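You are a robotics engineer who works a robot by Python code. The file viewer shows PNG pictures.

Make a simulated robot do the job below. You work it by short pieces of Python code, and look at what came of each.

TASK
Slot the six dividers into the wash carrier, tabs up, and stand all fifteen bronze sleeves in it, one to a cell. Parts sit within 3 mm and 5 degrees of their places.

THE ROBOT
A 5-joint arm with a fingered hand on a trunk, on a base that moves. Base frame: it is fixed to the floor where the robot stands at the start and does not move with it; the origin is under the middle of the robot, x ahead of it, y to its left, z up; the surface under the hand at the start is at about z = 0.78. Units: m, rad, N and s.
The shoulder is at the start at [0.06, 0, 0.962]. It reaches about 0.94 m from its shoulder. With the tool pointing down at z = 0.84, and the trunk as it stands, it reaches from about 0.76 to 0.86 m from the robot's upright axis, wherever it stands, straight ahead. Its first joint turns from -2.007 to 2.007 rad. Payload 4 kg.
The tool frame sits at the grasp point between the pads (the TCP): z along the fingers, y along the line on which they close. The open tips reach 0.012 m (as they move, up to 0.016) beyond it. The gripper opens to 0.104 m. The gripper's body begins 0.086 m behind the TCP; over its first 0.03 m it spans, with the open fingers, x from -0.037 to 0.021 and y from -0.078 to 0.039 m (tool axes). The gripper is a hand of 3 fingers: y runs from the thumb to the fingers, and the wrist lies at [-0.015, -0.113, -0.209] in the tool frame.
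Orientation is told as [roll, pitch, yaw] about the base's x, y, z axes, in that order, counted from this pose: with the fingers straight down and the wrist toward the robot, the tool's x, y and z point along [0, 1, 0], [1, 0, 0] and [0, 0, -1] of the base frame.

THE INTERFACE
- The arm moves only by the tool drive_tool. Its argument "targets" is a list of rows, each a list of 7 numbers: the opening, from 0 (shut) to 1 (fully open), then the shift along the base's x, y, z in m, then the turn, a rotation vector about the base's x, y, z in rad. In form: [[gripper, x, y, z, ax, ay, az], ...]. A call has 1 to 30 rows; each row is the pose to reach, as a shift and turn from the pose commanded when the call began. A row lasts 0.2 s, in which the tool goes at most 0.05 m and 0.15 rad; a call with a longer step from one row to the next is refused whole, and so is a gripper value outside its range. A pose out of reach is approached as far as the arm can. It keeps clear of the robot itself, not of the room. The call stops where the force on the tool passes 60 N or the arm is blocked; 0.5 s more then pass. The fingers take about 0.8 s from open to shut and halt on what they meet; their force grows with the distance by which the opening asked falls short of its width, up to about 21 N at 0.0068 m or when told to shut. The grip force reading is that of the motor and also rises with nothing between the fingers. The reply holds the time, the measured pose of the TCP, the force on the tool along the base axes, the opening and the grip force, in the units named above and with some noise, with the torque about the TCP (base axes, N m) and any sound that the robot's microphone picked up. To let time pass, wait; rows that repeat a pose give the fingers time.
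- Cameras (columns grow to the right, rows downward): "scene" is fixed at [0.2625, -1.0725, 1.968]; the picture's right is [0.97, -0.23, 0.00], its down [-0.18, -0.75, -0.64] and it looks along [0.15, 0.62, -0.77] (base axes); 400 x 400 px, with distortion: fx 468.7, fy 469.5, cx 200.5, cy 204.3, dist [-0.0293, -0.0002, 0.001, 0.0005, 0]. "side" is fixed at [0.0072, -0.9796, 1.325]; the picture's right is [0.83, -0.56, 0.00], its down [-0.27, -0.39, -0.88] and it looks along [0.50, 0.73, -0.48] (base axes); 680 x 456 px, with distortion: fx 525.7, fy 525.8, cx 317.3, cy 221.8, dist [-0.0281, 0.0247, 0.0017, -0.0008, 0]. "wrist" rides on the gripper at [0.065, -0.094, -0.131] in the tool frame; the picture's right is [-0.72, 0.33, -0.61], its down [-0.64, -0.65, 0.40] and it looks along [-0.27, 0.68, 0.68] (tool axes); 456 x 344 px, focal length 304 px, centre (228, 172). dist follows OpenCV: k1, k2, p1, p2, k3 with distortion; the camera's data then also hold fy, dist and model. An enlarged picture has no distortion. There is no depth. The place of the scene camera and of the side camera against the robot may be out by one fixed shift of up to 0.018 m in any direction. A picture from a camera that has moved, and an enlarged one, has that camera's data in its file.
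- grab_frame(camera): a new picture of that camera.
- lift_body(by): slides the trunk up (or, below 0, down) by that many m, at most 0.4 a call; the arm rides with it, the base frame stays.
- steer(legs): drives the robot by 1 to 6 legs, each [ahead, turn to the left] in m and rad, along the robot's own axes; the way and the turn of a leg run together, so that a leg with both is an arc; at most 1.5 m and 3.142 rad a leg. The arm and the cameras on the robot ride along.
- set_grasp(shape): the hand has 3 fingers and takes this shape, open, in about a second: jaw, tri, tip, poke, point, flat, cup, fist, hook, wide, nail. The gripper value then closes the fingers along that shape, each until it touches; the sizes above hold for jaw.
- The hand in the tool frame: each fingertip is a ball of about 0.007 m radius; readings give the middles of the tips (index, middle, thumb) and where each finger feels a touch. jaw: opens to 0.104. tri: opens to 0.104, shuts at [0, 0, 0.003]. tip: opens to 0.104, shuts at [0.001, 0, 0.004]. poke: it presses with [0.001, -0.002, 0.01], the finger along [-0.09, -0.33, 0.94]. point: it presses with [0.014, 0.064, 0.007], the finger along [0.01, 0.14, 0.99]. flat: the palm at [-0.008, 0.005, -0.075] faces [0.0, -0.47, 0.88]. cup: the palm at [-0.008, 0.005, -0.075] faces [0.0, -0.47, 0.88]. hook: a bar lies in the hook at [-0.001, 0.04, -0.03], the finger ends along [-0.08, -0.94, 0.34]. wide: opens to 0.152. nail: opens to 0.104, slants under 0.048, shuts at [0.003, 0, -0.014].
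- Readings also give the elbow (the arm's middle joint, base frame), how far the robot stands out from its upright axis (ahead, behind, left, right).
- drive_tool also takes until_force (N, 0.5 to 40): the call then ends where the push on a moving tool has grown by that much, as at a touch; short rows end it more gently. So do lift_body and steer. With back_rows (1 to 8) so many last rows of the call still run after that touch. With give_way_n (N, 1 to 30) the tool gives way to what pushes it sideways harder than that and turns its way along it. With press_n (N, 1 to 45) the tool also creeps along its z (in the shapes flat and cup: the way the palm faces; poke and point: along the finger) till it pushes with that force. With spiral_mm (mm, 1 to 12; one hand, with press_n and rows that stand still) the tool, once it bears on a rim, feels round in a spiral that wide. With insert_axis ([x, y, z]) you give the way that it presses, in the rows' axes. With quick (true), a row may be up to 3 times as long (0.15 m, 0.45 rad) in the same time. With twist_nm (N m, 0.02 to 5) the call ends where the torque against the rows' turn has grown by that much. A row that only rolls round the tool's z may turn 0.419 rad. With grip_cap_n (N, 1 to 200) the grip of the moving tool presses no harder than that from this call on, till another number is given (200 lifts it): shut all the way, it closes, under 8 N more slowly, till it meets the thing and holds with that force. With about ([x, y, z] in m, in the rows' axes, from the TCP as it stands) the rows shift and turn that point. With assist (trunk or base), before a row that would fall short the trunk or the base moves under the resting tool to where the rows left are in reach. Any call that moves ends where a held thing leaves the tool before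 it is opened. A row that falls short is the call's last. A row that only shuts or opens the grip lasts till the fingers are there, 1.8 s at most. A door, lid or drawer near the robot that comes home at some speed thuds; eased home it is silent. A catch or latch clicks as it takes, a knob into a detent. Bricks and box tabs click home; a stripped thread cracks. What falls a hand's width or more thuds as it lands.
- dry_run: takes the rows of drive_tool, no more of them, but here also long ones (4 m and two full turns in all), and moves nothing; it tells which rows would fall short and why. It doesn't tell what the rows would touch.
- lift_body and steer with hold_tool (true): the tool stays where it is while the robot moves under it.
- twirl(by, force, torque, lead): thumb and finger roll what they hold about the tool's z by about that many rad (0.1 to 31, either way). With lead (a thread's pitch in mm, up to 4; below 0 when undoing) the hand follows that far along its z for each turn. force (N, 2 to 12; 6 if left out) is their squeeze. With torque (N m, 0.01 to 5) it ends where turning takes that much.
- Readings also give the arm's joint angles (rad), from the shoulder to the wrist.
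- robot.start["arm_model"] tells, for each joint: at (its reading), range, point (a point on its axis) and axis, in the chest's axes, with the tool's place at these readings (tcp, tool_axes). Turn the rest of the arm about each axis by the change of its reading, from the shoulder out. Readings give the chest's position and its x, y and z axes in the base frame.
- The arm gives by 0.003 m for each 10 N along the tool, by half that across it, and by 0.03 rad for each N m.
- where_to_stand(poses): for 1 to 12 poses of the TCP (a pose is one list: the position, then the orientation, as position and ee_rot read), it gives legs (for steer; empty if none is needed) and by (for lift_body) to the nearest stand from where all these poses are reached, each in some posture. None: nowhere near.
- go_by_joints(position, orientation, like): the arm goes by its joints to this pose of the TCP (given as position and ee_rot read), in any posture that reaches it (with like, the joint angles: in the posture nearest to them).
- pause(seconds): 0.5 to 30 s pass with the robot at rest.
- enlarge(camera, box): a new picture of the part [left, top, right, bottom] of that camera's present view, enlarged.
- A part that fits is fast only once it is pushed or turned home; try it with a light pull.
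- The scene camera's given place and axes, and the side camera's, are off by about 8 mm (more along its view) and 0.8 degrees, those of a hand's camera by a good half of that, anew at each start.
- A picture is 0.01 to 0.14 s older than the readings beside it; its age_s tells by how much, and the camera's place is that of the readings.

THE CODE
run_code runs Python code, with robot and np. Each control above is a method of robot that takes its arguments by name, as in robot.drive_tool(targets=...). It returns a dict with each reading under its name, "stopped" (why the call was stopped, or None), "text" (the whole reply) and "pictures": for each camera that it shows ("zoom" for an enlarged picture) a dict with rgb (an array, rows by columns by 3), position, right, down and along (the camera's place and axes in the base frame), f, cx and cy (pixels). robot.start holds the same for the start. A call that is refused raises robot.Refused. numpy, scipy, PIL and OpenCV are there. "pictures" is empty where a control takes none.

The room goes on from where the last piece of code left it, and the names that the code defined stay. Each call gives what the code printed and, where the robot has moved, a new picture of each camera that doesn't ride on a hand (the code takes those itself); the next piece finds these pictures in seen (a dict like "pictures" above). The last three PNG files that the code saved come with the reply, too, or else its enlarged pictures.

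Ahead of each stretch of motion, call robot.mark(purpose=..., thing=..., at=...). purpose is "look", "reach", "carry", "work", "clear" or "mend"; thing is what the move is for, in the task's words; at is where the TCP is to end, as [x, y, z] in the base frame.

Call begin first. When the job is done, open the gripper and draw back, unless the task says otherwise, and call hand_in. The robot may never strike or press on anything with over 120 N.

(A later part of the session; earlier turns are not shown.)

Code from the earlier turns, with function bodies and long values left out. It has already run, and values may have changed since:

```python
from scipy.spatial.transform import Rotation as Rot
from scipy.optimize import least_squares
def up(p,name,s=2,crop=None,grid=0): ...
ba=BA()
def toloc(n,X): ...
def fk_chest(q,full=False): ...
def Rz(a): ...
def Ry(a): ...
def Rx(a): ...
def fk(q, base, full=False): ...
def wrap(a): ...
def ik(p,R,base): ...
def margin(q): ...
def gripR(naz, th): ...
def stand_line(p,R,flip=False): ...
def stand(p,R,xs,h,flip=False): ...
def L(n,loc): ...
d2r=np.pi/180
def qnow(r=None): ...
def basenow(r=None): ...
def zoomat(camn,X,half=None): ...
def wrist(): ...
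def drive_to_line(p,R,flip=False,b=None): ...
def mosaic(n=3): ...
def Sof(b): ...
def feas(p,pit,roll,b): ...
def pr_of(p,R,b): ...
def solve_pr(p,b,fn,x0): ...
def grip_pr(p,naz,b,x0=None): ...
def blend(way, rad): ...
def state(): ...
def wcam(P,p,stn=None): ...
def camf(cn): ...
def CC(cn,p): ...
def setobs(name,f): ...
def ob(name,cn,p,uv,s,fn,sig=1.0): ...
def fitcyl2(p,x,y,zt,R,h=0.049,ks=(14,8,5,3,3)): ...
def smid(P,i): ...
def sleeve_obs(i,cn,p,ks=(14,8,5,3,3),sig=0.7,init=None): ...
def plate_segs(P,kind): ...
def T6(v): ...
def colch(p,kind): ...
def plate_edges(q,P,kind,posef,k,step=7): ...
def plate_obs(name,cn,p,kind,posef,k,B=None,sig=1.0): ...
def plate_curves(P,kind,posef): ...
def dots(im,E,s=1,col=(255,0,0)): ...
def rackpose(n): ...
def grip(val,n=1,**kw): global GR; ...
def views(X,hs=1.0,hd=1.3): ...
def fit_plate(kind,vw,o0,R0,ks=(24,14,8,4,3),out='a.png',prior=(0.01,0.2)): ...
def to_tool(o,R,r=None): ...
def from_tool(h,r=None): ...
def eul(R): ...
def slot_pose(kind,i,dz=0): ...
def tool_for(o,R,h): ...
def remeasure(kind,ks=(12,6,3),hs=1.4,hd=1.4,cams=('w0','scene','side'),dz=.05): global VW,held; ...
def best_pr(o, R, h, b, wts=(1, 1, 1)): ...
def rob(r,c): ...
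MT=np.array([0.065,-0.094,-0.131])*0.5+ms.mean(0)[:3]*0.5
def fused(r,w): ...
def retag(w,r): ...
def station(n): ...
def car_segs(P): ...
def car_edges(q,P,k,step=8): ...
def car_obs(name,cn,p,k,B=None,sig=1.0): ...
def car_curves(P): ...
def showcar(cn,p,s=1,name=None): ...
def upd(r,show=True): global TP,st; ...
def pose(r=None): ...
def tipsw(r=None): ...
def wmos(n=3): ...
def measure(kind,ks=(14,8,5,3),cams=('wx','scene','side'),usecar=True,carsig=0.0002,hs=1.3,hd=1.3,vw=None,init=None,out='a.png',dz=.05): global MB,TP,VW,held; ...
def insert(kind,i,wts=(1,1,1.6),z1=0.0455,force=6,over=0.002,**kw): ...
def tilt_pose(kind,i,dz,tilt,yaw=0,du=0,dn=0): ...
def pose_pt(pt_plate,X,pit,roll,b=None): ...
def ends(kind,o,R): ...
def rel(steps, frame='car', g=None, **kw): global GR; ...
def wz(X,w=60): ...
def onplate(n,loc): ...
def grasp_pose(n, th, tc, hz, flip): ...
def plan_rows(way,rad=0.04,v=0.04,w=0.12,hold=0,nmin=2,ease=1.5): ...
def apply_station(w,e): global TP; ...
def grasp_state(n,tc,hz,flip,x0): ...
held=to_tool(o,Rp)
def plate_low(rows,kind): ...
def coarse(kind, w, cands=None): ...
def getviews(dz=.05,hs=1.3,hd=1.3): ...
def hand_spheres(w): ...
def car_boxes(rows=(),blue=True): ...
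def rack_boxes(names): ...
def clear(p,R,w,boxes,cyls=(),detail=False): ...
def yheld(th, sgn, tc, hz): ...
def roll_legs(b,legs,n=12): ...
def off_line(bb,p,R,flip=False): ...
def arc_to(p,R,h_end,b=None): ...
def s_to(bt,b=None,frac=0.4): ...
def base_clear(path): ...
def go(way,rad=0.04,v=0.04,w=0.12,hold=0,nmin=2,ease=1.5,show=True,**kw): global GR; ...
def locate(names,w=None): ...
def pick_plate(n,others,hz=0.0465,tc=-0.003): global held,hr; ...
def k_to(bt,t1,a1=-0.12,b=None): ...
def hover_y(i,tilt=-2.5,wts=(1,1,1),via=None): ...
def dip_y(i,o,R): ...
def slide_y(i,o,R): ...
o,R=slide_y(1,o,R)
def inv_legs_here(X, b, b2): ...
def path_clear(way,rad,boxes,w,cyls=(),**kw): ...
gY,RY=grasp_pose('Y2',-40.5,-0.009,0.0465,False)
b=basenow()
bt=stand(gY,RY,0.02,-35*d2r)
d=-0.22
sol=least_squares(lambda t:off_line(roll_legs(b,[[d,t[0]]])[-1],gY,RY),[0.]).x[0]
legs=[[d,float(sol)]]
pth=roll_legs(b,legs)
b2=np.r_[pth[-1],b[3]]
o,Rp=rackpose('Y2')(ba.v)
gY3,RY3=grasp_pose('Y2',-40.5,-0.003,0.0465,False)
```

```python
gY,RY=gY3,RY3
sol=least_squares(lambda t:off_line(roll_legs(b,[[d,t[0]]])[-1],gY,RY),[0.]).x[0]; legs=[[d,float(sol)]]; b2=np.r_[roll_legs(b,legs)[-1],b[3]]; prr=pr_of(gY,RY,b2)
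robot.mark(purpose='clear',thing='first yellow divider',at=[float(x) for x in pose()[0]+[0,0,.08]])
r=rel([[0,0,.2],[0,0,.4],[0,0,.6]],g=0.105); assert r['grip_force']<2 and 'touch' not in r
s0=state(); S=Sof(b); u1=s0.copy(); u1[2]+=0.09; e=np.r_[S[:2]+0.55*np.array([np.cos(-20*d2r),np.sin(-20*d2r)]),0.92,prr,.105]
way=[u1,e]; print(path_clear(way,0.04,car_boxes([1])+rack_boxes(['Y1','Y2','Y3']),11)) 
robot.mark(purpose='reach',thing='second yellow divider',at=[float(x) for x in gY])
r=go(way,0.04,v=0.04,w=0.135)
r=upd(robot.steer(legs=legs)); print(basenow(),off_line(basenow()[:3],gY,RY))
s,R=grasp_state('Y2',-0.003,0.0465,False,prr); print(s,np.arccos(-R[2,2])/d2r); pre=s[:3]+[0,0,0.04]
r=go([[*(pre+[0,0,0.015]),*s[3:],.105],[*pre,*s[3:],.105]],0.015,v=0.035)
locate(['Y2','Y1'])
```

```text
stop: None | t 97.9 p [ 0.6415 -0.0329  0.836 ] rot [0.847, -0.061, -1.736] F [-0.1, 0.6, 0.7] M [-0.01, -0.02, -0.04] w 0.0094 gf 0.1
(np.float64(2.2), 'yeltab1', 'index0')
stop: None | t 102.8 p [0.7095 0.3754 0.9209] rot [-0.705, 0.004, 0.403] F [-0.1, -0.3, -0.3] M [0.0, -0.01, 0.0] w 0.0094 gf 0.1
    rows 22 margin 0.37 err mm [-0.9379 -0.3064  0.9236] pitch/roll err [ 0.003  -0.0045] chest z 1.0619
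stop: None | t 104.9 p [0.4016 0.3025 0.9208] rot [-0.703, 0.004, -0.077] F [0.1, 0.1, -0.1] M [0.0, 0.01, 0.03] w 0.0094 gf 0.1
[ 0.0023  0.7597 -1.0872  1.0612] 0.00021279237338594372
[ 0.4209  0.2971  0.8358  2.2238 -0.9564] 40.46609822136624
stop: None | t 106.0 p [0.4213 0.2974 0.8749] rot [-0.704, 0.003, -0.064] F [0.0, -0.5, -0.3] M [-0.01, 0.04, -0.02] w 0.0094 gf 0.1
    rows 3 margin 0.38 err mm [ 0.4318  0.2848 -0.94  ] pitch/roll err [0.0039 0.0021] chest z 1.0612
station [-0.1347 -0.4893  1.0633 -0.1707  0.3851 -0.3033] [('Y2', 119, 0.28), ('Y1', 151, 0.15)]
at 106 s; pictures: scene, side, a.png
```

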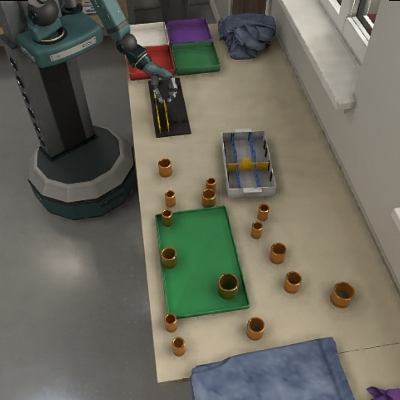

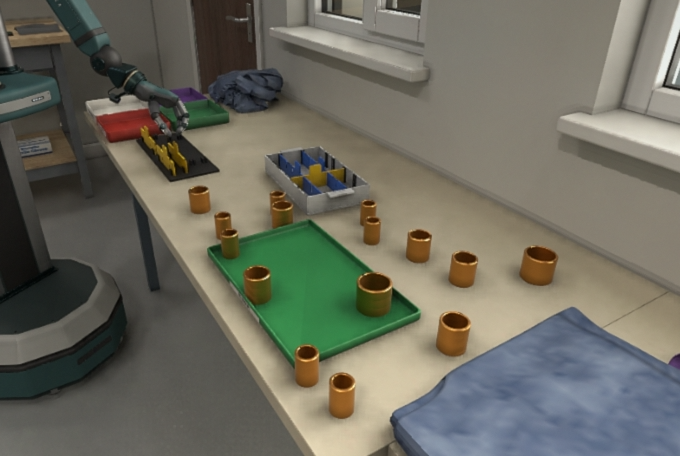

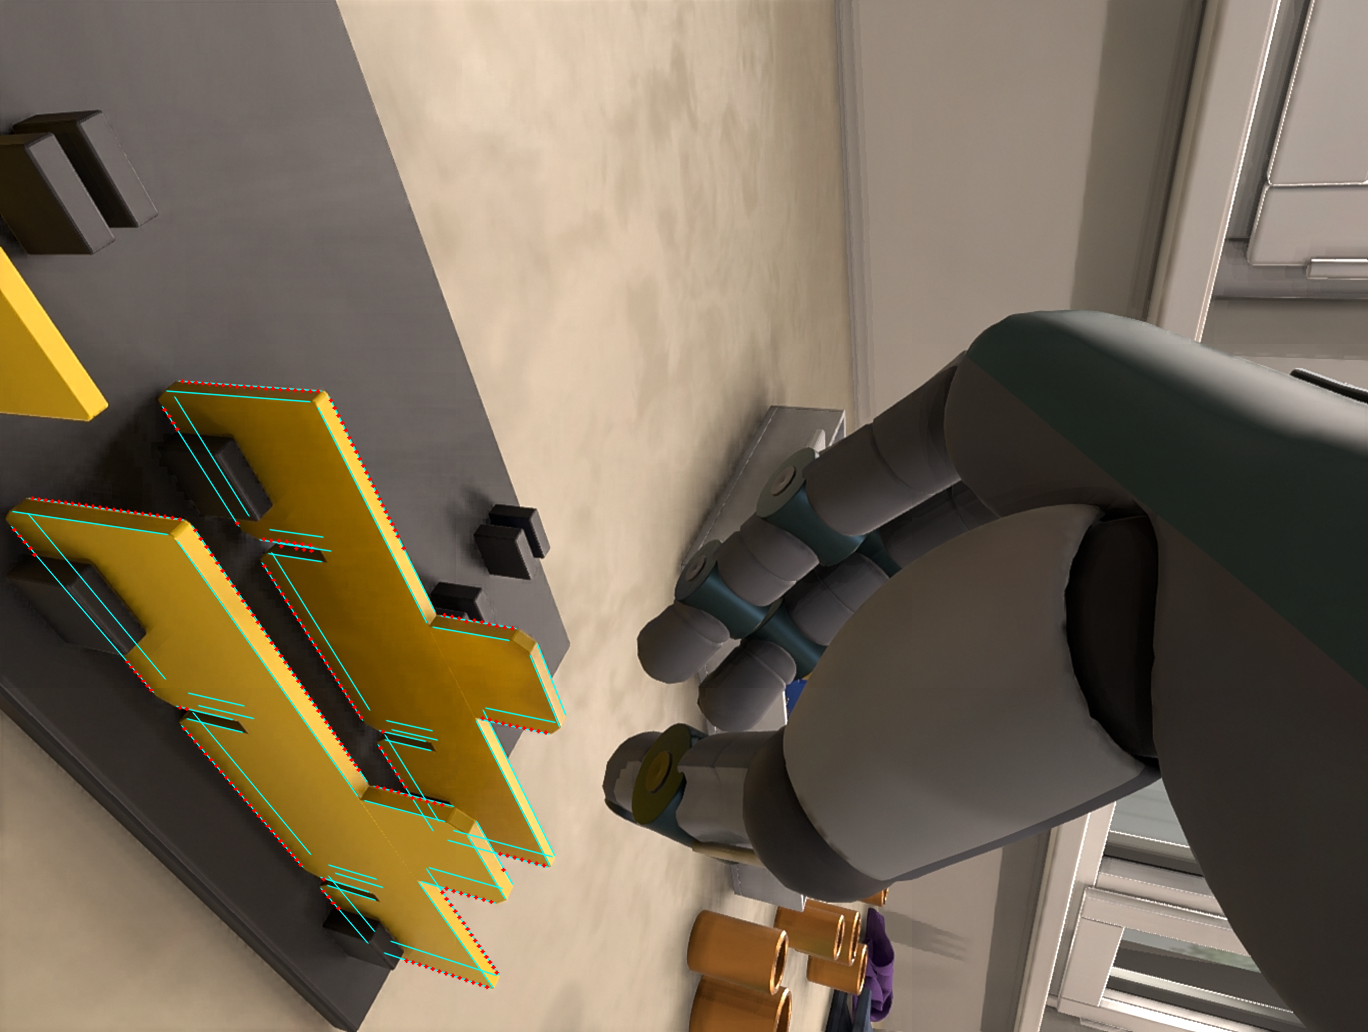

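```python
robot.mark(purpose='reach',thing='second yellow divider',at=[float(x) for x in s[:3]])
nt=pick_plate('Y2',['Y1','Y3'])
def lift_swing(q1,rad=0.55,z=0.935):
    b=basenow(); s0=state(); S=Sof(b); u1=s0.copy(); u1[2]+=0.09; e=u1.copy(); az=b[2]-q1; a0=np.arctan2(*(s0[:2]-S[:2])[::-1]); r0=np.linalg.norm(s0[:2]-S[:2])
    e[:2]=S[:2]+rad*np.array([np.cos(az),np.sin(az)]); e[2]=z; m=e.copy(); am=(az+a0)/2; m[:2]=S[:2]+(r0+rad)/2/np.cos((az-a0)/4)*np.array([np.cos(am),np.sin(am)])
    r=go([u1,m,e],[0.035,0.3],v=0.045,w=0.13,ease=2)
    vw=getviews(.03,1,1); return measure('Y',ks=(24,14,8,5,3),usecar=False,vw=vw,init=coarse('Y',vw['wx']))
if nt==3:
    robot.mark(purpose='carry',thing='second yellow divider',at=[float(x) for x in L('car',[-.003,.0435,.056])])
    o,R=lift_swing(-0.95)
    pt,Rt=tool_for(*tilt_pose('Y',2,0.0,-2.5),held); print('psi',stand_line(pt,Rt)[1]/d2r,clear(pt,Rt,0,car_boxes([1])))
    pt,Rt=tool_for(*tilt_pose('Y',2,0.05,-2.5),held); bt=stand(pt,Rt,0.075,-48*d2r); print(bt,ik(pt,Rt,[*bt,1.062]))
    for t1 in(-32,-36,-40):
        lg=k_to(bt,t1*d2r,0.15); print(t1,np.round(lg,3).tolist(),base_clear(roll_legs(basenow(),lg)))
```

```text
[ 0.4209  0.2971  0.8358  2.2239 -0.9563] clear (np.float64(3.9), 'Y1tab', 'thumb0')
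stop: None | t 107.2 p [0.4195 0.2971 0.8357] rot [-0.712, -0.006, -0.061] F [-0.2, -0.7, 0.0] M [0.01, 0.02, 0.02] w 0.0094 gf 0.1
    rows 4 margin 0.43 err mm [-1.3924  0.0004 -0.1695] pitch/roll err [-0.0085 -0.0024] chest z 1.0612
tips in plate frame [[-11.2, -8.8, 40.6], [-12.3, 3.9, 52.0], [16.2, -5.4, 45.2]]
stop: None | t 108.2 p [0.4197 0.297  0.8355] rot [-0.712, -0.006, -0.061] F [-0.1, -1.0, 0.0] M [0.05, -0.01, -0.02] w 0.0001 gf 9.7
    {'mean force': [0.02, 0.03, -0.12], 'touch': [[0.0053, 0.0018, 0.0038], [-0.0113, 0.0007, 0.0039], [-0.0003, -0.0027, 0.0023]]}
    tips [[0.0057, 0.0062, 0.0043], [-0.011, 0.0067, 0.0042], [-0.0006, -0.0072, 0.0033]]
tips in plate frame [[-5.1, -8.6, 40.3], [-5.5, 4.0, 51.3], [8.4, -4.4, 45.1]]
stop: None | t 111.3 p [0.5757 0.631  0.9347] rot [-0.708, 0.0, 0.609] F [-0.3, -0.1, 1.4] M [0.01, -0.02, -0.01] w 0.0001 gf 10.4
    {'touch': [[0.0051, 0.0007, 0.0041], [-0.0113, 0.0018, 0.0043], [-0.0004, -0.002, 0.0031]]}
    rows 13 margin 0.36 err mm [ 0.7485 -0.0392 -0.277 ] pitch/roll err [0.0058 0.0009] chest z 1.0612
coarse (np.float64(6.0), np.float64(0.0), np.float64(0.0))
hwx 136 0.24 hscene 49 0.23 hside 83 0.31 | sd [0.19 0.4  0.17 1.99 4.96 2.08] wx [ 0.  -0.7  0.  -0.1 -0.  -0.2]
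in carrier [-173.5256  618.4993  106.0159] deg [  0.3991  -2.1104 -49.8501] | in tool [25.1044 -2.4194 40.3994] turned in hand deg [ 0.4405 -1.7844 -4.0927]
psi 46.63750886012103 (np.float64(8.3), 'bluetab', 'thumb1')
[ 0.0349 -0.511  -0.8378] (array([-1.6517,  1.1044,  0.9378,  0.1779, -0.8805]), np.float64(2.2560652581305943e-16), np.True_)
-32 [[0.15, -0.559], [0.918, 0.0], [0.229, 0.808]] (np.float64(0.131), np.float64(0.314))
-36 [[0.15, -0.628], [0.749, 0.0], [0.415, 0.878]] (np.float64(0.128), np.float64(0.314))
-40 [[0.15, -0.698], [0.604, 0.0], [0.575, 0.948]] (np.float64(0.122), np.float64(0.314))
at 111 s; pictures: scene, side, a.png
```

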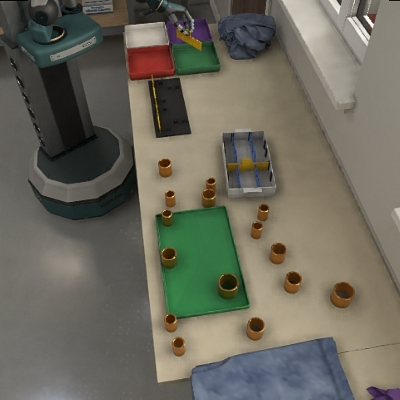

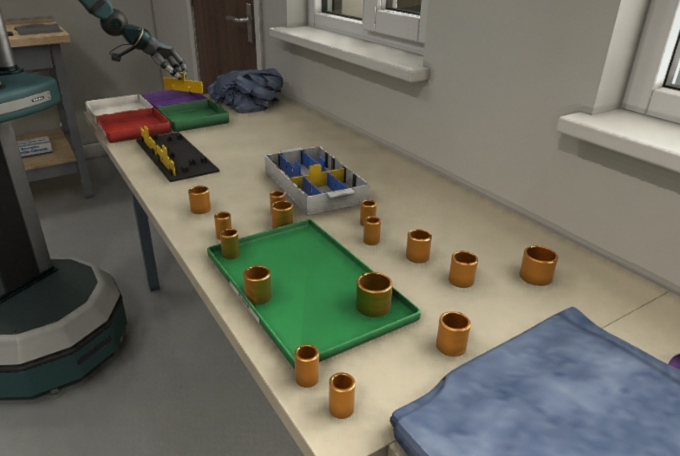

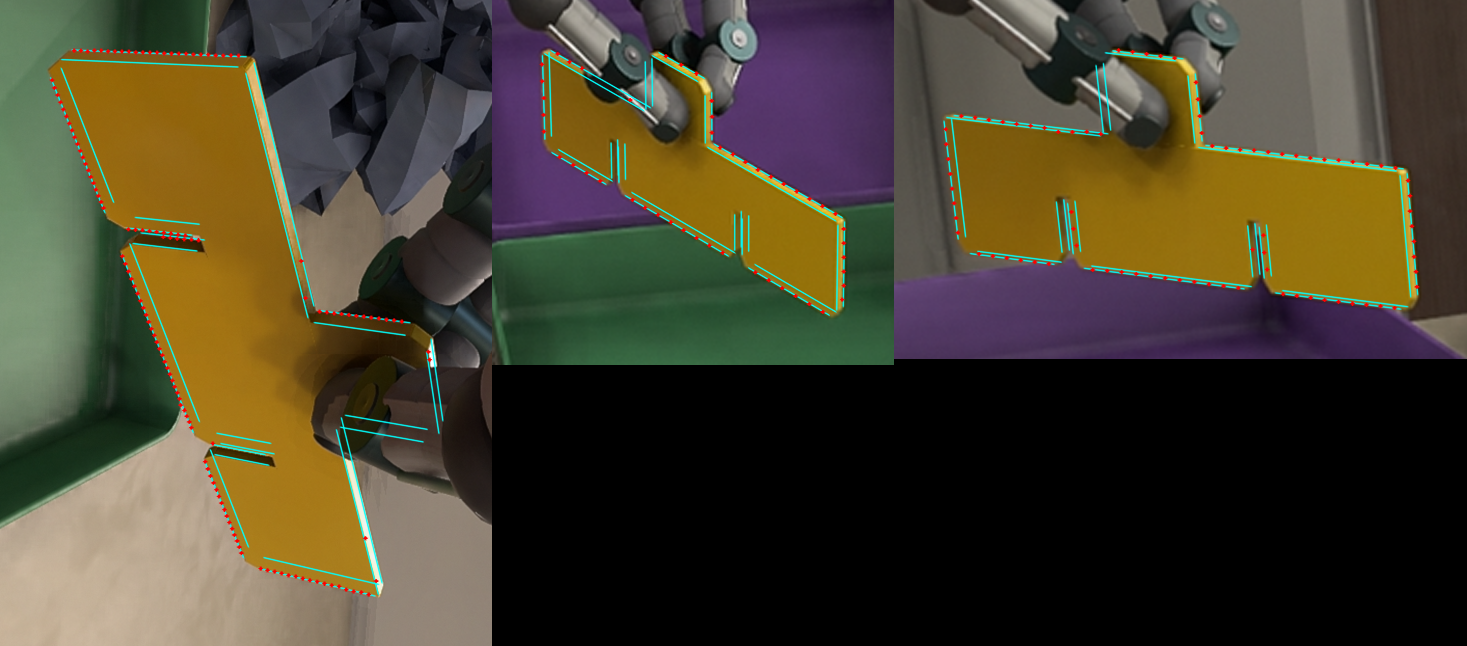

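```python
def hover_y(i,tilt=-2.5,wts=(1,1,1),via=None):
    sg=-np.sign(tilt); s,e=best_pr(*tilt_pose('Y',i,0.05,tilt),held,basenow(),wts); print('turn error',e)
    s=pose_pt([0,sg*0.0745,0],L('car',[sg*.0735,ba.v['gy'][i],.0457+.004]),*s[3:])
    way=[[*(s[:3]+[0,0,0.036]),*s[3:],0],[*s,0]]; rad=0.02
    if via is not None: way=[via]+way; rad=[0.3,0.02]
    rows,_=plan_rows(way,rad,0.045,0.1,ease=2); print('lowest',np.round(plate_low(rows,'Y')[-6:],3).tolist())
    r=go(way,rad,v=0.045,w=0.1,ease=2)
    o,R=measure('Y',ks=(20,12,8,5,3),hs=1.1,hd=1.1,dz=.04); ends('Y',o,R); return o,R
def dip_y(i,o,R,sg=1):
    a=toloc('car',o+R@[0,sg*.0745,0])[0]*1000; b=toloc('car',o+R@[0,-sg*.0745,0])[0]*1000; gy=ba.v['gy'][i]*1000
    dy=gy-(a[1]+b[1])/2; dz=min(47.3-b[2],-3); x1=sg*min(74.0-sg*a[0],0.6); x2=sg*74.85-a[0]; print('dip',x1,x2,dy,dz)
    r=rel([[x1,dy,dz*.3],[x1,dy,dz*.7],[(x1+x2)/2,dy,dz*.93],[x2,dy,dz]],until_force=5)
    o,R=measure('Y',carsig=0.0003,hs=1.1,hd=1.1,dz=.04); ends('Y',o,R); return o,R
pt,Rt=tool_for(*tilt_pose('Y',2,0.0,2.5),held); print('psi',stand_line(pt,Rt)[1]/d2r,clear(pt,Rt,10,car_boxes([1])),'cam z',(pt+Rt@MT)[2])
pt,Rt=tool_for(*tilt_pose('Y',2,0.05,2.5),held); bt=stand(pt,Rt,0.055,-50*d2r); print(bt,ik(pt,Rt,[*bt,1.062]))
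lg=k_to(bt,-33*d2r,0.15); cl=base_clear(roll_legs(basenow(),lg)); print(np.round(lg,3).tolist(),cl)
if cl[1]>0.34:
    r=upd(robot.steer(legs=lg)); print(basenow(),'off line',off_line(basenow()[:3],pt,Rt))
    vw=getviews(.03,1,1.5); o,R=measure('Y',ks=(24,14,8,5,3),usecar=False,vw=vw)
    pt,Rt=tool_for(*tilt_pose('Y',2,0.05,2.5),held); print('psi',stand_line(pt,Rt)[1]/d2r,'off line',off_line(basenow()[:3],pt,Rt),ik(pt,Rt,basenow()))
    print(best_pr(*tilt_pose('Y',2,0.05,2.5),held,basenow()))
```

```text
psi 43.704212074961184 (np.float64(2.5), 'bluetab', 'thumb1') cam z 0.8819985449684389
[ 0.0164 -0.4621 -0.8727] (array([-1.6354,  1.0124,  1.1517,  0.0053, -0.9681]), np.float64(-1.0239817126854242e-16), np.True_)
[[0.15, -0.576], [0.869, 0.0], [0.228, 0.791]] (np.float64(0.132), np.float64(0.358))
stop: None | t 119.6 p [ 0.6021 -0.4778  0.935 ] rot [-0.711, 0.0, 0.819] F [-0.1, -0.4, 0.1] M [-0.01, -0.01, 0.0] w 0.0001 gf 10.1
    {'touch': [[0.0056, 0.0011, 0.0037], [-0.0107, 0.0013, 0.0042], [-0.0006, -0.0021, 0.0027]]}
[ 0.0139 -0.4693 -0.8818  1.0614] off line 0.0034352015988884646
hwx 151 0.17 hscene 76 0.27 hside 122 0.47 | sd [0.17 0.19 0.23 2.23 3.4  2.01] wx [ 0.4  0.5  0.8  0.3 -0.3 -0.2]
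in carrier [  33.201  -469.9881  107.1178] deg [ -0.5204  -3.7387 -36.2814] | in tool [25.502  -3.807  40.0068] turned in hand deg [-0.87   -1.6642  1.6   ]
psi 42.41963950273774 off line 0.021599631924572493 (array([-1.6567,  1.0307,  1.1322, -0.0265, -0.9419]), np.float64(-0.02916878837184032), np.True_)
(array([ 0.6468,  0.0287,  0.8835,  2.1363, -0.9454]), array([-0.5832,  0.4785,  0.9693]))
at 120 s; pictures: scene, side
```

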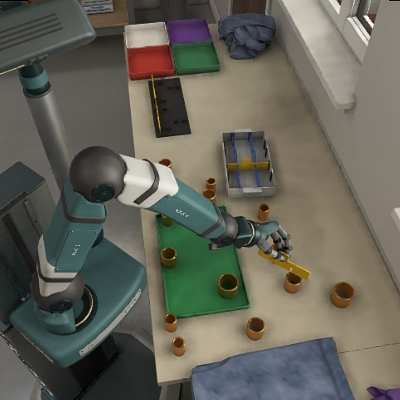

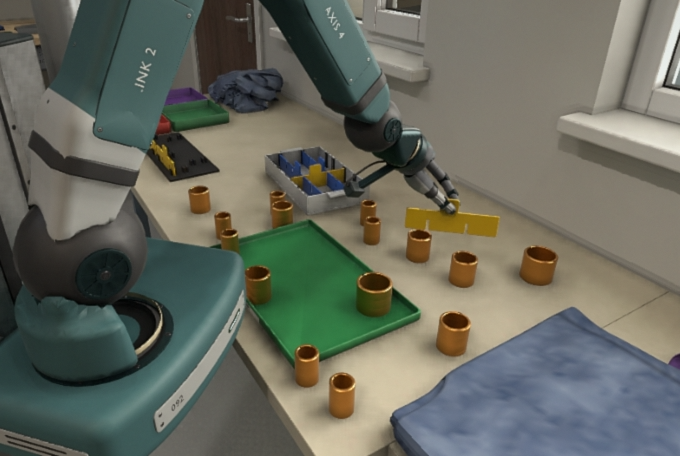

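```python
b=basenow(); S=Sof(b); s0=state(); via=s0.copy(); via[:2]=S[:2]+0.68*np.array([np.cos(22*d2r),np.sin(22*d2r)])
o,R=hover_y(2,2.2,via=via)
print(clear(pose()[0]-[0,0,toloc('car',o)[0][2]-.005],pose()[1],0,car_boxes([1])))
```

```text
turn error [-0.5175  0.4201  0.8568]
lowest [[0.664, -0.108, 0.926, 0.878], [0.66, -0.067, 0.923, 0.875], [0.655, -0.025, 0.92, 0.872], [0.65, 0.017, 0.917, 0.868], [0.648, 0.03, 0.891, 0.842], [0.648, 0.03, 0.88, 0.831]]
stop: None | t 123.1 p [0.6461 0.0301 0.8802] rot [-0.75, -0.075, 1.468] F [0.1, -0.3, -0.5] M [0.0, -0.01, -0.03] w 0.0001 gf 9.7
    {'touch': [[0.0063, 0.001, 0.0038], [-0.0108, 0.0004, 0.004], [-0.0001, -0.0015, 0.0026]]}
    rows 15 margin 0.31 err mm [-2.1114  0.4638 -0.2025] pitch/roll err [-0.001   0.0066] chest z 1.0614
hwx 168 0.15 cwx 118 0.25 hscene 72 0.27 cscene 92 0.24 hside 102 0.22 cside 107 0.38 | sd [0.2  0.29 0.16 1.82 3.78 2.07] wx [ 1.1  0.2 -0.2 -0.   0.4 -0.8]
carrier moved [0.0837 0.0961 0.3982]
in carrier [-0.4873 45.0494 51.9941] deg [ 1.9145  1.263  -0.2936] | in tool [25.1961 -3.8002 39.4383] turned in hand deg [ 0.4502  0.6306 -0.9769]
   +end bottom [73.9876 44.613  54.483 ]   -end bottom [-74.9622  45.4858  49.5052]   +end top [72.7809 43.8261 90.4542]   -end top [-76.1689  44.699   85.4764]
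(np.float64(1.4), 'bluetab', 'thumb1')
at 123 s; pictures: scene, side, a.png
```

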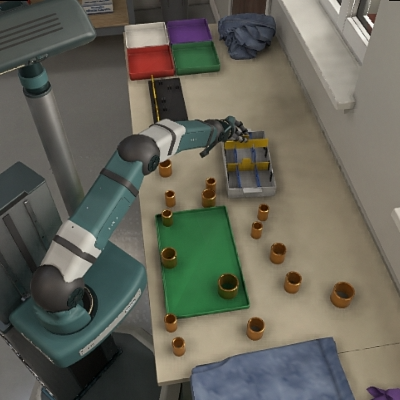

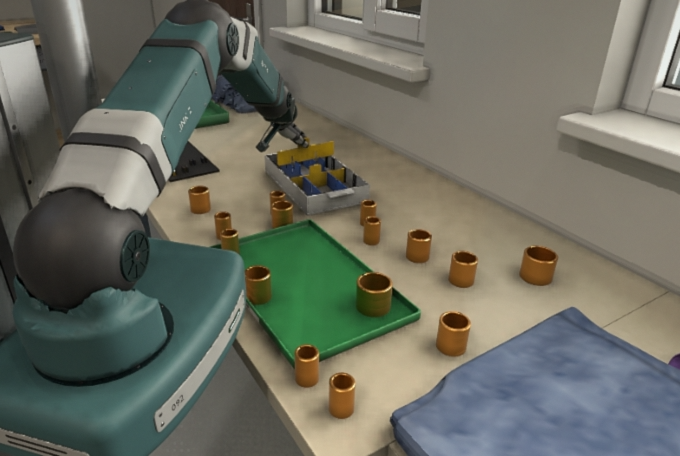

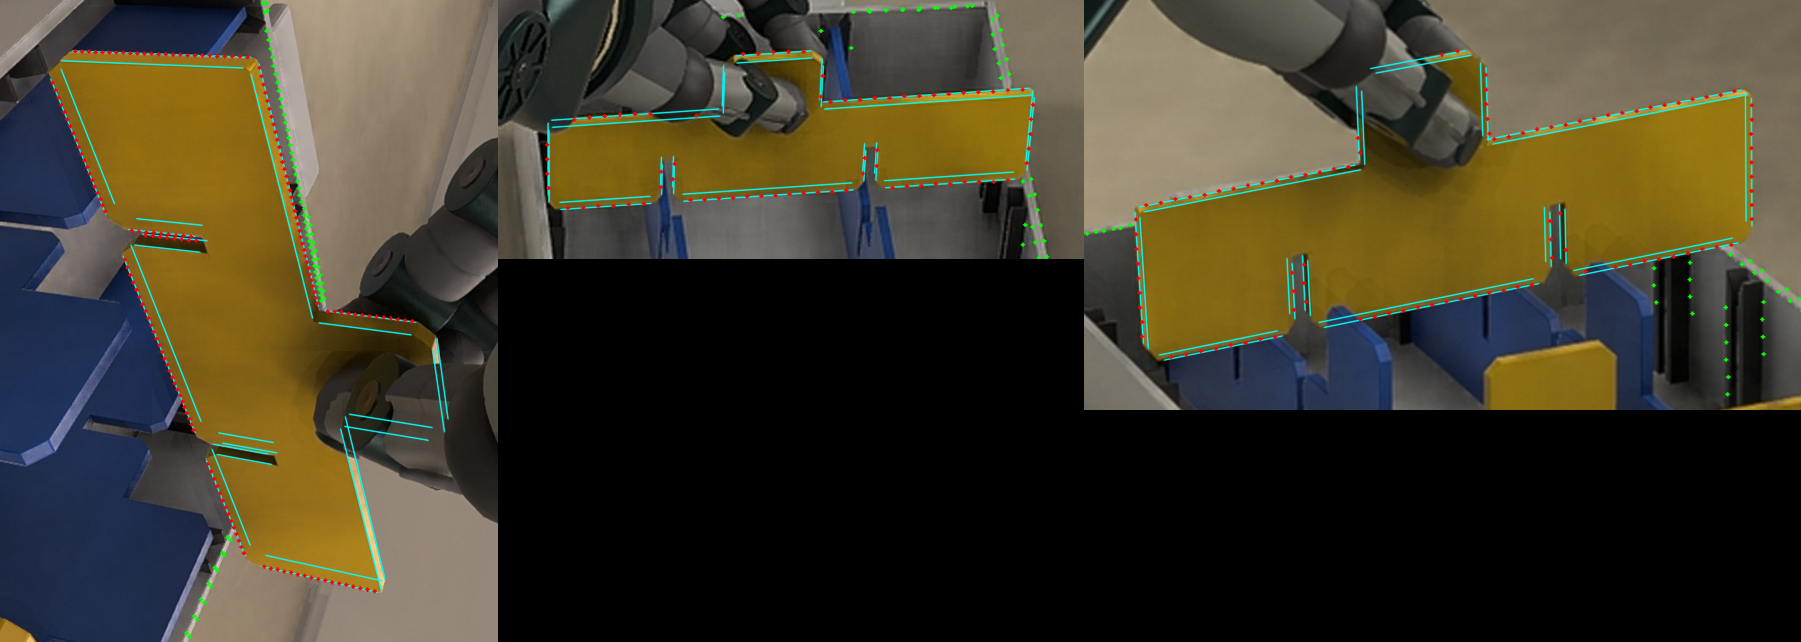

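```python
o,R=dip_y(2,o,R,-1)
a=toloc('car',o+R@[0,.0745,0])[0]*1000; b_=toloc('car',o+R@[0,-.0745,0])[0]*1000
if a[0]<74.8 and b_[2]<44 and abs(a[1]-43.5)<2.2:
    o,R=slide_y(2,o,R); up(zoomat('side',o+[0,0,.04]),'b.png',2)
```

```text
dip 0.9444149556194503 0.09441495561945601 -1.5022887328838692 -7.18241081341332
stop: None | t 124.3 p [0.6463 0.0285 0.8729] rot [-0.751, -0.077, 1.466] F [0.4, -0.3, -0.9] M [0.0, 0.01, -0.01] w 0.0001 gf 10.6
    {'touch': [[0.0056, 0.0015, 0.0037], [-0.0112, 0.0007, 0.0035], [0.0003, -0.0017, 0.0023]]}
hwx 157 0.18 cwx 117 0.25 hscene 72 0.30 cscene 98 0.25 hside 96 0.26 cside 122 0.39 | sd [0.2  0.29 0.17 1.89 3.93 2.06] wx [ 1.   0.   0.5 -0.   0.1 -0.7]
carrier moved [-0.0019  0.1015  0.554 ]
in carrier [ 0.0128 43.2962 45.3811] deg [ 1.9206  1.3844 -0.3411] | in tool [25.2646 -3.8145 39.3934] turned in hand deg [-0.085   0.0417  0.0224]
   +end bottom [74.487  42.7924 47.8778]   -end bottom [-74.4615  43.8     42.8844]   +end top [73.2753 41.9303 83.8471]   -end top [-75.6731  42.9379  78.8536]
[  1.6   1.4 -41.2]
stop: None | t 126.6 p [0.6484 0.0299 0.8331] rot [-0.751, -0.077, 1.465] F [-0.6, -0.7, 3.8] M [-0.01, -0.01, 0.05] w 0.0001 gf 9.9
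    {'touch': [[0.0057, 0.001, 0.004], [-0.0108, 0.001, 0.003], [0.0002, -0.0014, 0.0028]]}
hwx 47 0.35 cwx 87 0.37 hscene 51 0.40 cscene 125 0.21 hside 36 0.45 cside 143 0.34 | sd [0.26 0.29 0.16 3.85 6.54 6.5 ] wx [1.1 0.4 0.5 0.2 0.1 0. ]
carrier moved [ 0.0255 -0.0862 -0.8857]
in carrier [-0.2216 44.1091  5.7391] deg [-0.2023 -0.0951  0.0703] | in tool [26.7128 -5.1475 37.8823] turned in hand deg [-2.1144 -1.47    0.39  ]
   +end bottom [74.2957 44.2002  5.476 ]   -end bottom [-74.7388  44.0181   6.0021]   +end top [74.4227 44.26   41.4757]   -end top [-74.6118  44.0779  42.0019]
at 127 s; pictures: scene, side, a.png, b.png
```

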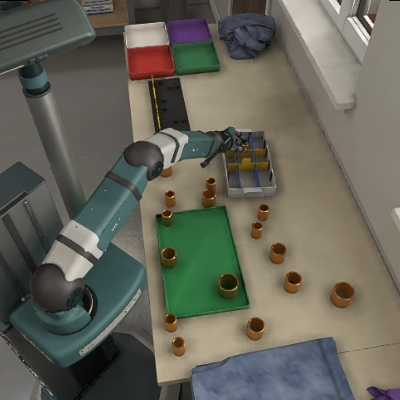

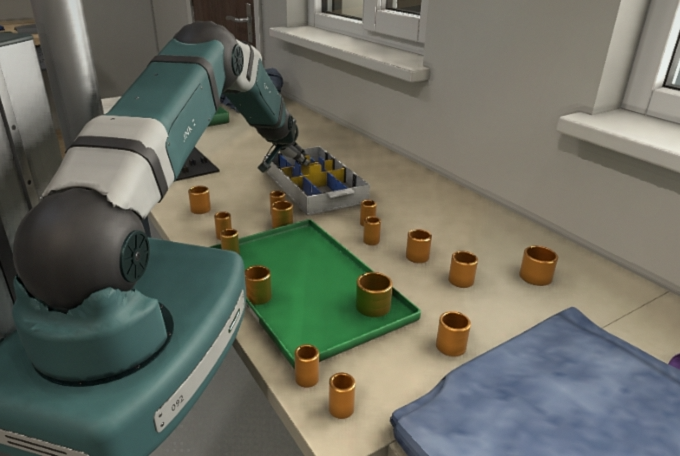

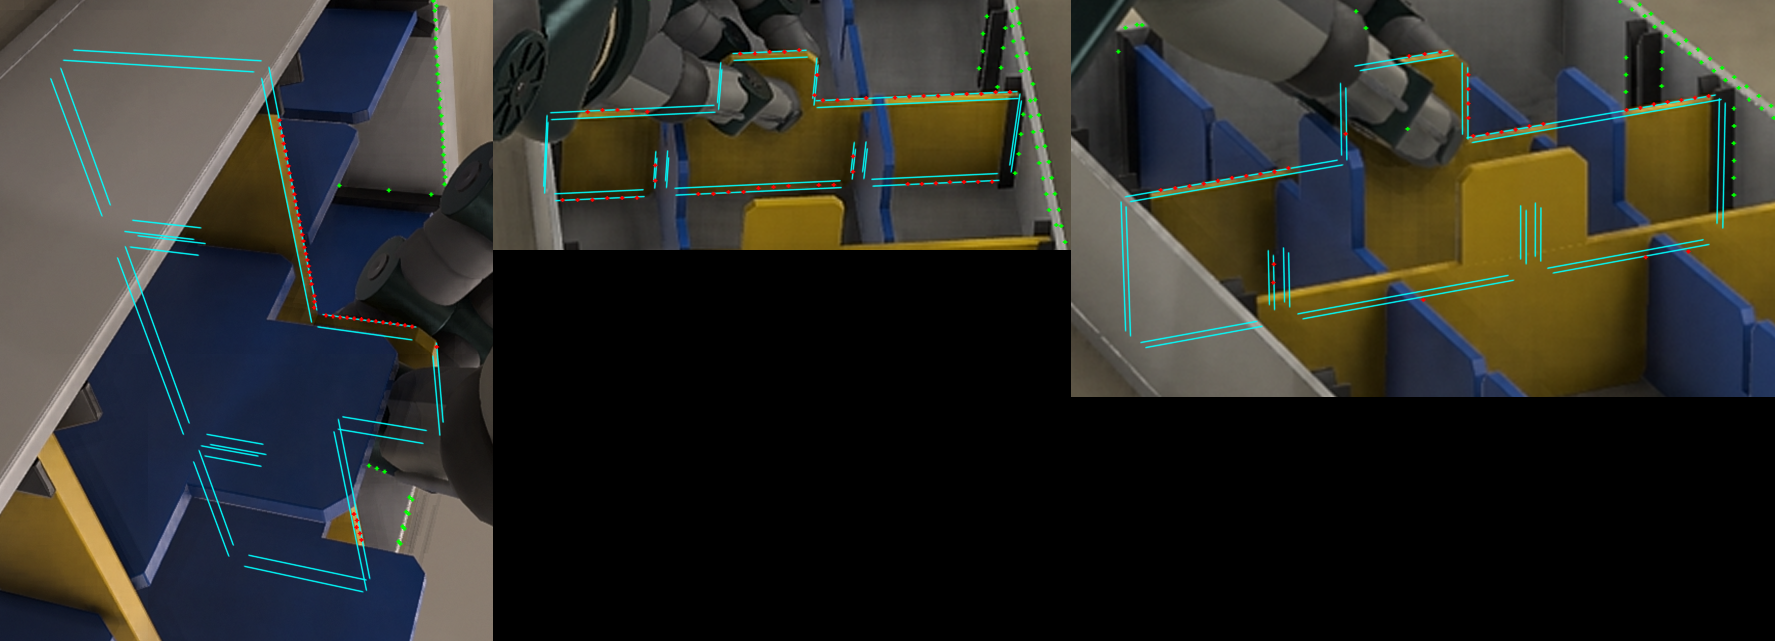

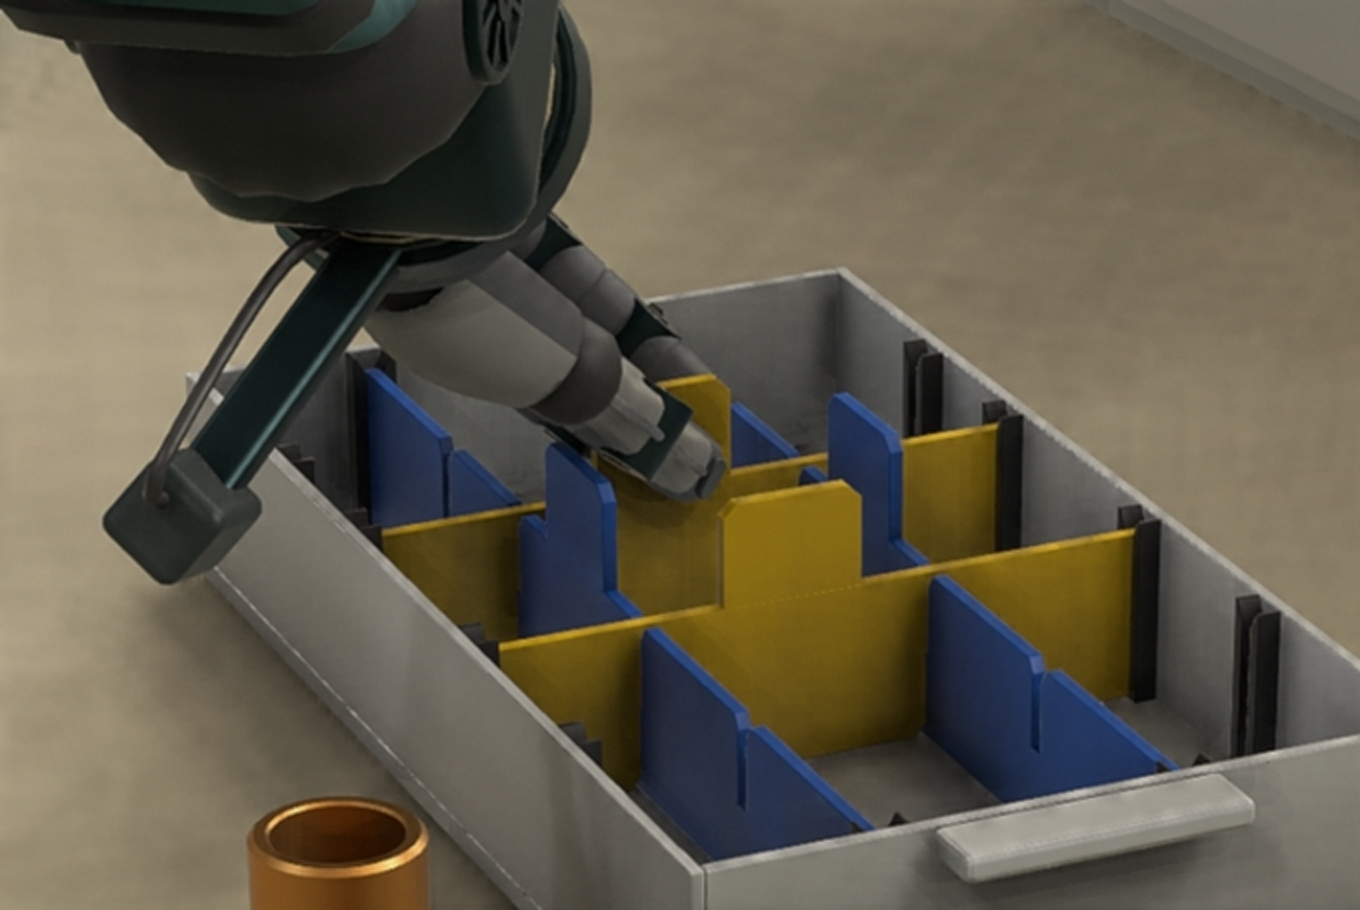

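```python
gY,RY=grasp_pose('Y1',51.5,-0.003,0.047,False); b=basenow(); bt=stand(gY,RY,-0.03,-50*d2r); b2=np.r_[bt,b[3]]; prr=pr_of(gY,RY,b2); print(bt,ik(gY,RY,b2))
legs=s_to(bt,frac=0.5); print(legs,base_clear(roll_legs(b,legs)))
robot.mark(purpose='clear',thing='second yellow divider',at=[float(x) for x in pose()[0]+[0,0,.08]])
r=rel([[0,0,.3],[0,0,.6],[0,0,1]],g=0.105); assert r['grip_force']<2 and 'touch' not in r
s0=state(); S=Sof(b); u1=s0.copy(); u1[2]+=0.09; e=np.r_[S[:2]+0.57*np.array([np.cos(36*d2r),np.sin(36*d2r)]),0.92,prr,.105]
way=[u1,e]; print(path_clear(way,0.04,car_boxes([1,2]),10))
robot.mark(purpose='reach',thing='third yellow divider',at=[float(x) for x in gY])
r=go(way,0.04,v=0.04,w=0.135)
r=upd(robot.steer(legs=legs)); print(basenow(),off_line(basenow()[:3],gY,RY))
s,R=grasp_state('Y1',-0.003,0.047,False,prr); print(s,np.arccos(-R[2,2])/d2r); pre=s[:3]+[0,0,0.04]
r=go([[*(pre+[0,0,0.015]),*s[3:],.105],[*pre,*s[3:],.105]],0.015,v=0.035)
locate(['Y1','Y3'])
```

```text
[-0.0686 -0.102  -0.8727] (array([-1.6148,  0.7463,  2.0923, -0.7474,  1.1243]), np.float64(1.3975005315459362e-16), np.True_)
[[-0.1954404056189171, -0.9423754823896351], [-0.1954404056189171, 0.9509289124103888]] (np.float64(0.112), np.float64(0.355))
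stop: None | t 128.4 p [0.6484 0.0288 0.832 ] rot [-0.75, -0.074, 1.465] F [0.3, -0.7, 0.8] M [0.0, 0.02, 0.0] w 0.0129 gf 0.1
(np.float64(2.9), 'yeltab2', 'middle0')
stop: None | t 132.8 p [ 0.5138 -0.1803  0.9205] rot [0.898, -0.004, -0.241] F [0.6, 0.5, 0.5] M [-0.01, 0.02, 0.02] w 0.0129 gf 0.1
    rows 20 margin 0.31 err mm [0.6569 0.3873 0.5107] pitch/roll err [-0.0021 -0.0035] chest z 1.0614
stop: None | t 138.2 p [0.4298 0.1922 0.9203] rot [0.894, -0.004, -0.236] F [-0.3, 0.7, -0.3] M [0.01, -0.01, 0.03] w 0.0129 gf 0.1
[-0.0681 -0.0999 -0.8765  1.0614] -0.001223657914756695
[0.3883 0.2876 0.8394 2.0947 1.1203] 51.213289320771615
stop: None | t 139.6 p [0.3877 0.288  0.8789] rot [0.894, -0.002, -0.063] F [0.2, -0.5, 0.3] M [-0.03, -0.02, -0.01] w 0.0129 gf 0.1
    rows 5 margin 0.32 err mm [-0.6021  0.3366 -0.5025] pitch/roll err [-0.0017  0.0002] chest z 1.0614
station [ 1.5045 -0.3459  0.9562 -0.3952 -0.4237  0.8287] [('Y1', 131, 0.13), ('Y3', 104, 0.11)]
at 140 s; pictures: scene, side, a.png
```

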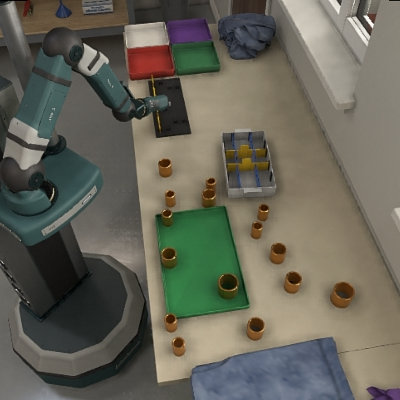

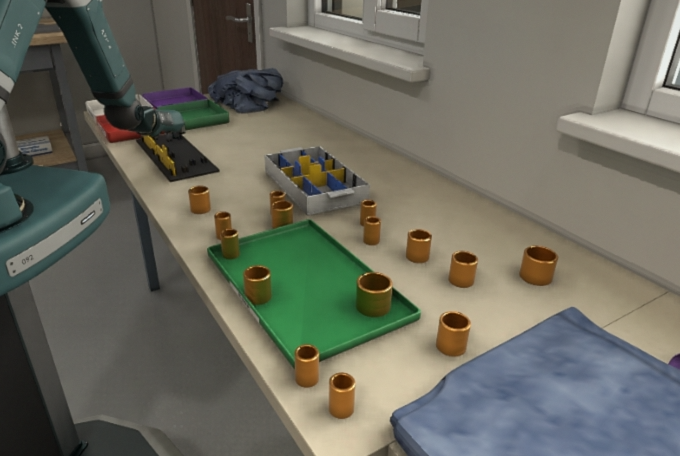

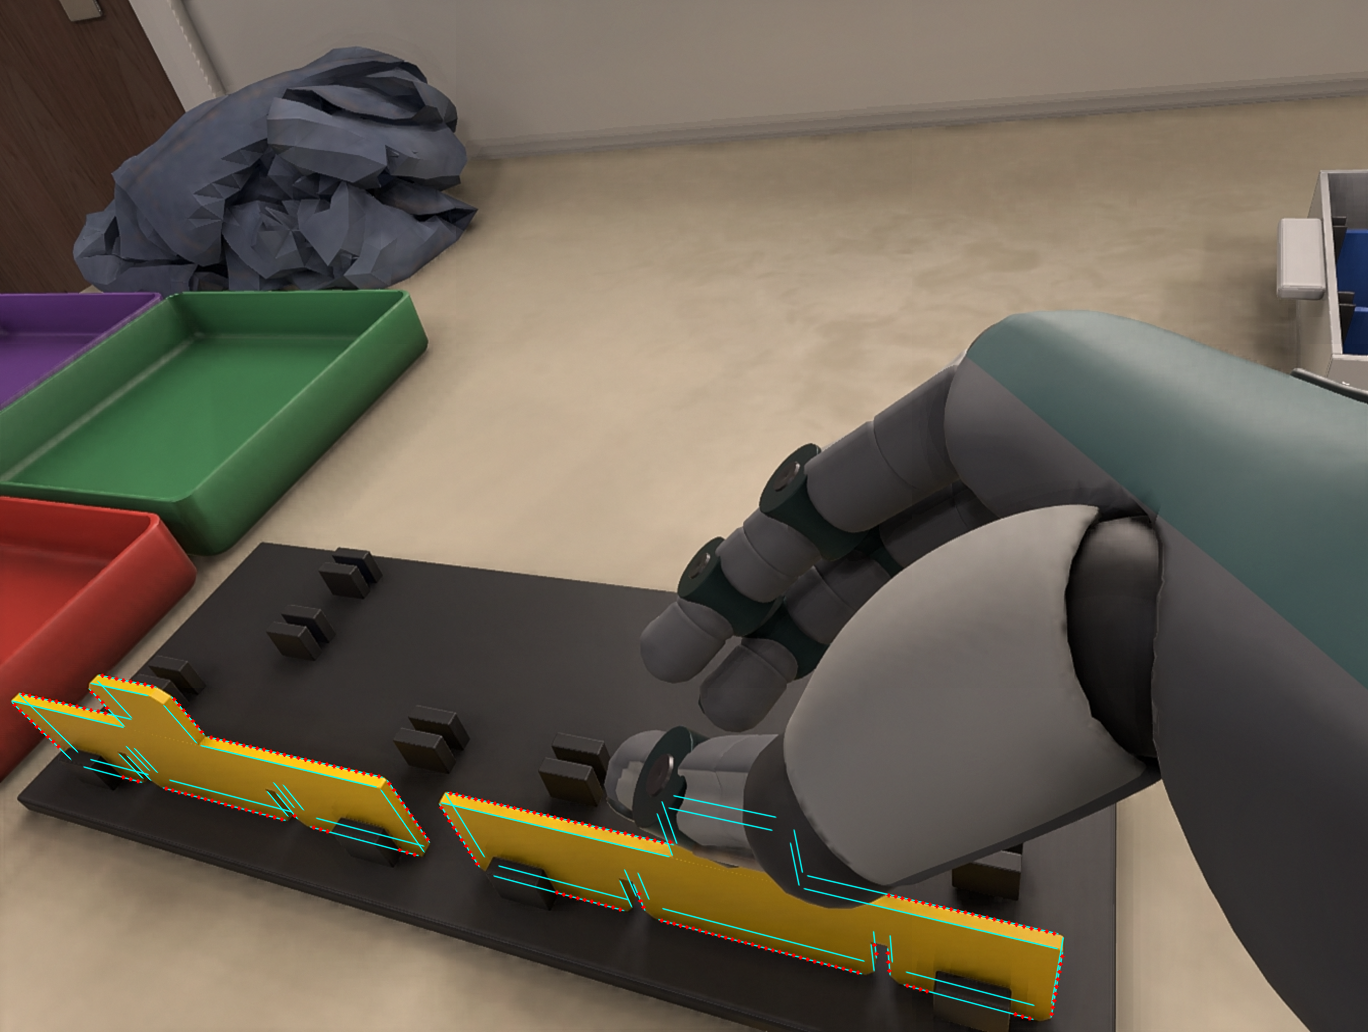

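```python
robot.mark(purpose='reach',thing='third yellow divider',at=[float(x) for x in s[:3]])
nt=pick_plate('Y1',['Y3'])
if nt==3:
    robot.mark(purpose='carry',thing='third yellow divider',at=[float(x) for x in L('car',[-.003,-.0705,.056])])
    o,R=lift_swing(-0.1,0.62)
    pt,Rt=tool_for(*tilt_pose('Y',0,0.0,-2.5),held); print('psi',stand_line(pt,Rt)[1]/d2r,clear(pt,Rt,11,car_boxes([1,2])))
    pt,Rt=tool_for(*tilt_pose('Y',0,0.05,-2.5),held); bt=stand(pt,Rt,0.185,-42*d2r); print(bt,ik(pt,Rt,[*bt,1.062]))
    for t1 in(-50,-53,-56):
        lg=k_to(bt,t1*d2r); print(t1,np.round(lg,3).tolist(),base_clear(roll_legs(basenow(),lg)))
```

```text
[0.3883 0.2876 0.8389 2.0947 1.1203] clear (np.float64(85.7), 'Y3', 'index0')
stop: None | t 140.8 p [0.3882 0.2875 0.838 ] rot [0.894, -0.002, -0.063] F [-0.1, 0.6, -1.0] M [0.02, 0.01, 0.03] w 0.0129 gf 0.1
    rows 4 margin 0.34 err mm [-0.1228 -0.168  -0.895 ] pitch/roll err [-0.0016  0.    ] chest z 1.0614
tips in plate frame [[12.8, 2.4, 52.1], [13.0, -8.5, 38.2], [-14.0, -1.6, 47.3]]
stop: None | t 142.0 p [0.3885 0.2876 0.8384] rot [0.894, -0.002, -0.063] F [0.7, -0.7, 0.5] M [0.0, 0.0, 0.0] w 0.0007 gf 9.9
    {'mean force': [0.19, -0.15, 0.04], 'touch': [[0.0058, 0.0011, 0.0027], [-0.011, 0.0016, 0.0036], [0.0002, -0.002, 0.0022]]}
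    tips [[0.0054, 0.0061, 0.0031], [-0.0111, 0.0057, 0.0047], [0.0008, -0.0063, 0.0021]]
tips in plate frame [[6.3, 1.5, 52.4], [6.0, -7.5, 38.6], [-6.1, -2.1, 49.4]]
stop: None | t 147.5 p [ 0.4121 -0.5811  0.9342] rot [0.894, 0.003, -1.642] F [0.8, -0.4, -0.5] M [-0.04, 0.02, -0.03] w 0.0006 gf 9.6
    {'touch': [[0.0056, 0.002, 0.0027], [-0.0111, 0.001, 0.0026], [-0.0007, -0.002, 0.0036]]}
    rows 25 margin 0.34 err mm [-0.4294 -0.4872 -0.798 ] pitch/roll err [0.0044 0.002 ] chest z 1.0614
coarse (np.float64(3.0), np.float64(-3.0), np.float64(6.0))
hwx 149 0.26 hscene 60 0.31 hside 125 0.27 | sd [0.16 0.15 0.18 1.66 2.18 1.04] wx [ 0.9  0.6  1.1  0.2 -0.3  0.5]
in carrier [-137.4351 -590.7496  103.8017] deg [-0.7436  4.9007  5.2713] | in tool [-36.5318  -4.5524  33.997 ] turned in hand deg [-0.6816  4.5029 -0.066 ]
psi -55.81891279070102 (np.float64(14.4), 'yeltab1', 'thumb1')
[ 0.1404  0.5503 -0.733 ] (array([ 0.2412,  0.8754,  1.5733, -0.3908,  1.0292]), np.float64(-1.408229147706909e-16), np.True_)
-50 [[-0.12, -0.873], [-0.821, 0.0], [0.297, 1.016]] (np.float64(0.103), np.float64(0.397))
-53 [[-0.12, -0.925], [-0.756, 0.0], [0.217, 1.069]] (np.float64(0.071), np.float64(0.392))
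-56 [[-0.12, -0.977], [-0.696, 0.0], [0.143, 1.121]] (np.float64(0.035), np.float64(0.403))
at 147 s; pictures: scene, side
```

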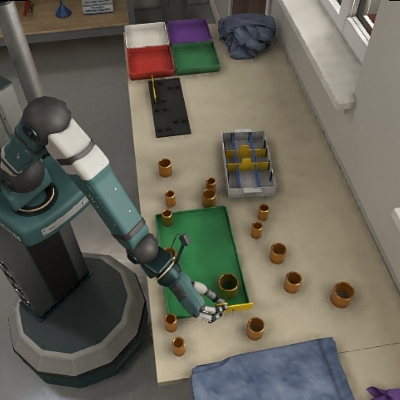

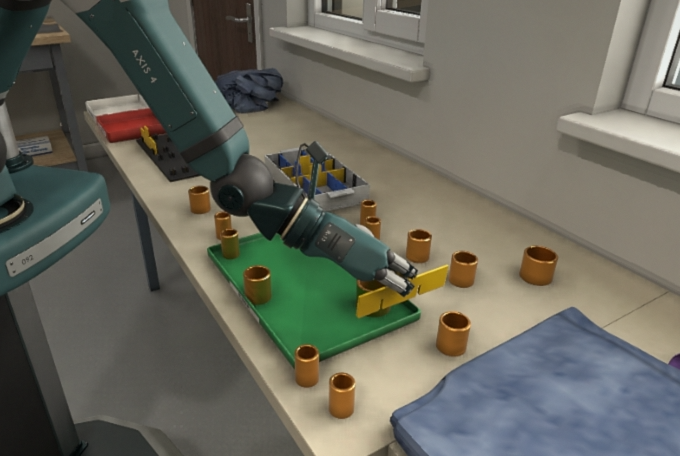

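```python
lg=k_to(bt,-51*d2r); print(base_clear(roll_legs(basenow(),lg)))
r=upd(robot.steer(legs=lg)); print(basenow(),'off line',off_line(basenow()[:3],pt,Rt))
vw=getviews(.03,1,1); o,R=measure('Y',ks=(24,14,8,5,3),usecar=False,vw=vw)
s,e=best_pr(*tilt_pose('Y',0,0.05,-2.5),held,basenow()); print(e)
if np.abs(e).max()<1.2:
    o,R=hover_y(0,-2.5)
```

```text
(np.float64(0.099), np.float64(0.393))
stop: None | t 157.1 p [0.6793 0.1413 0.9348] rot [0.894, 0.001, -1.504] F [-0.6, 0.7, -0.5] M [0.02, 0.01, 0.02] w 0.0002 gf 10.1
    {'touch': [[0.0049, 0.0013, 0.0024], [-0.0104, 0.0014, 0.0039], [0.0001, -0.001, 0.0032]]}
[ 0.1361  0.5502 -0.736   1.0614] off line 0.0037786314899744366
hwx 173 0.14 hscene 68 0.27 hside 99 0.29 | sd [0.21 0.33 0.18 1.61 2.99 1.43] wx [ 0.3 -0.1  0.3 -0.   0.1  0.3]
in carrier [  9.4762 164.3375 102.9434] deg [ 0.9483  3.9323 14.8165] | in tool [-35.8592  -3.4322  35.8267] turned in hand deg [ 1.5892 -0.9095  1.5898]
[0.74   0.6383 1.6235]
at 157 s; pictures: scene, side
```

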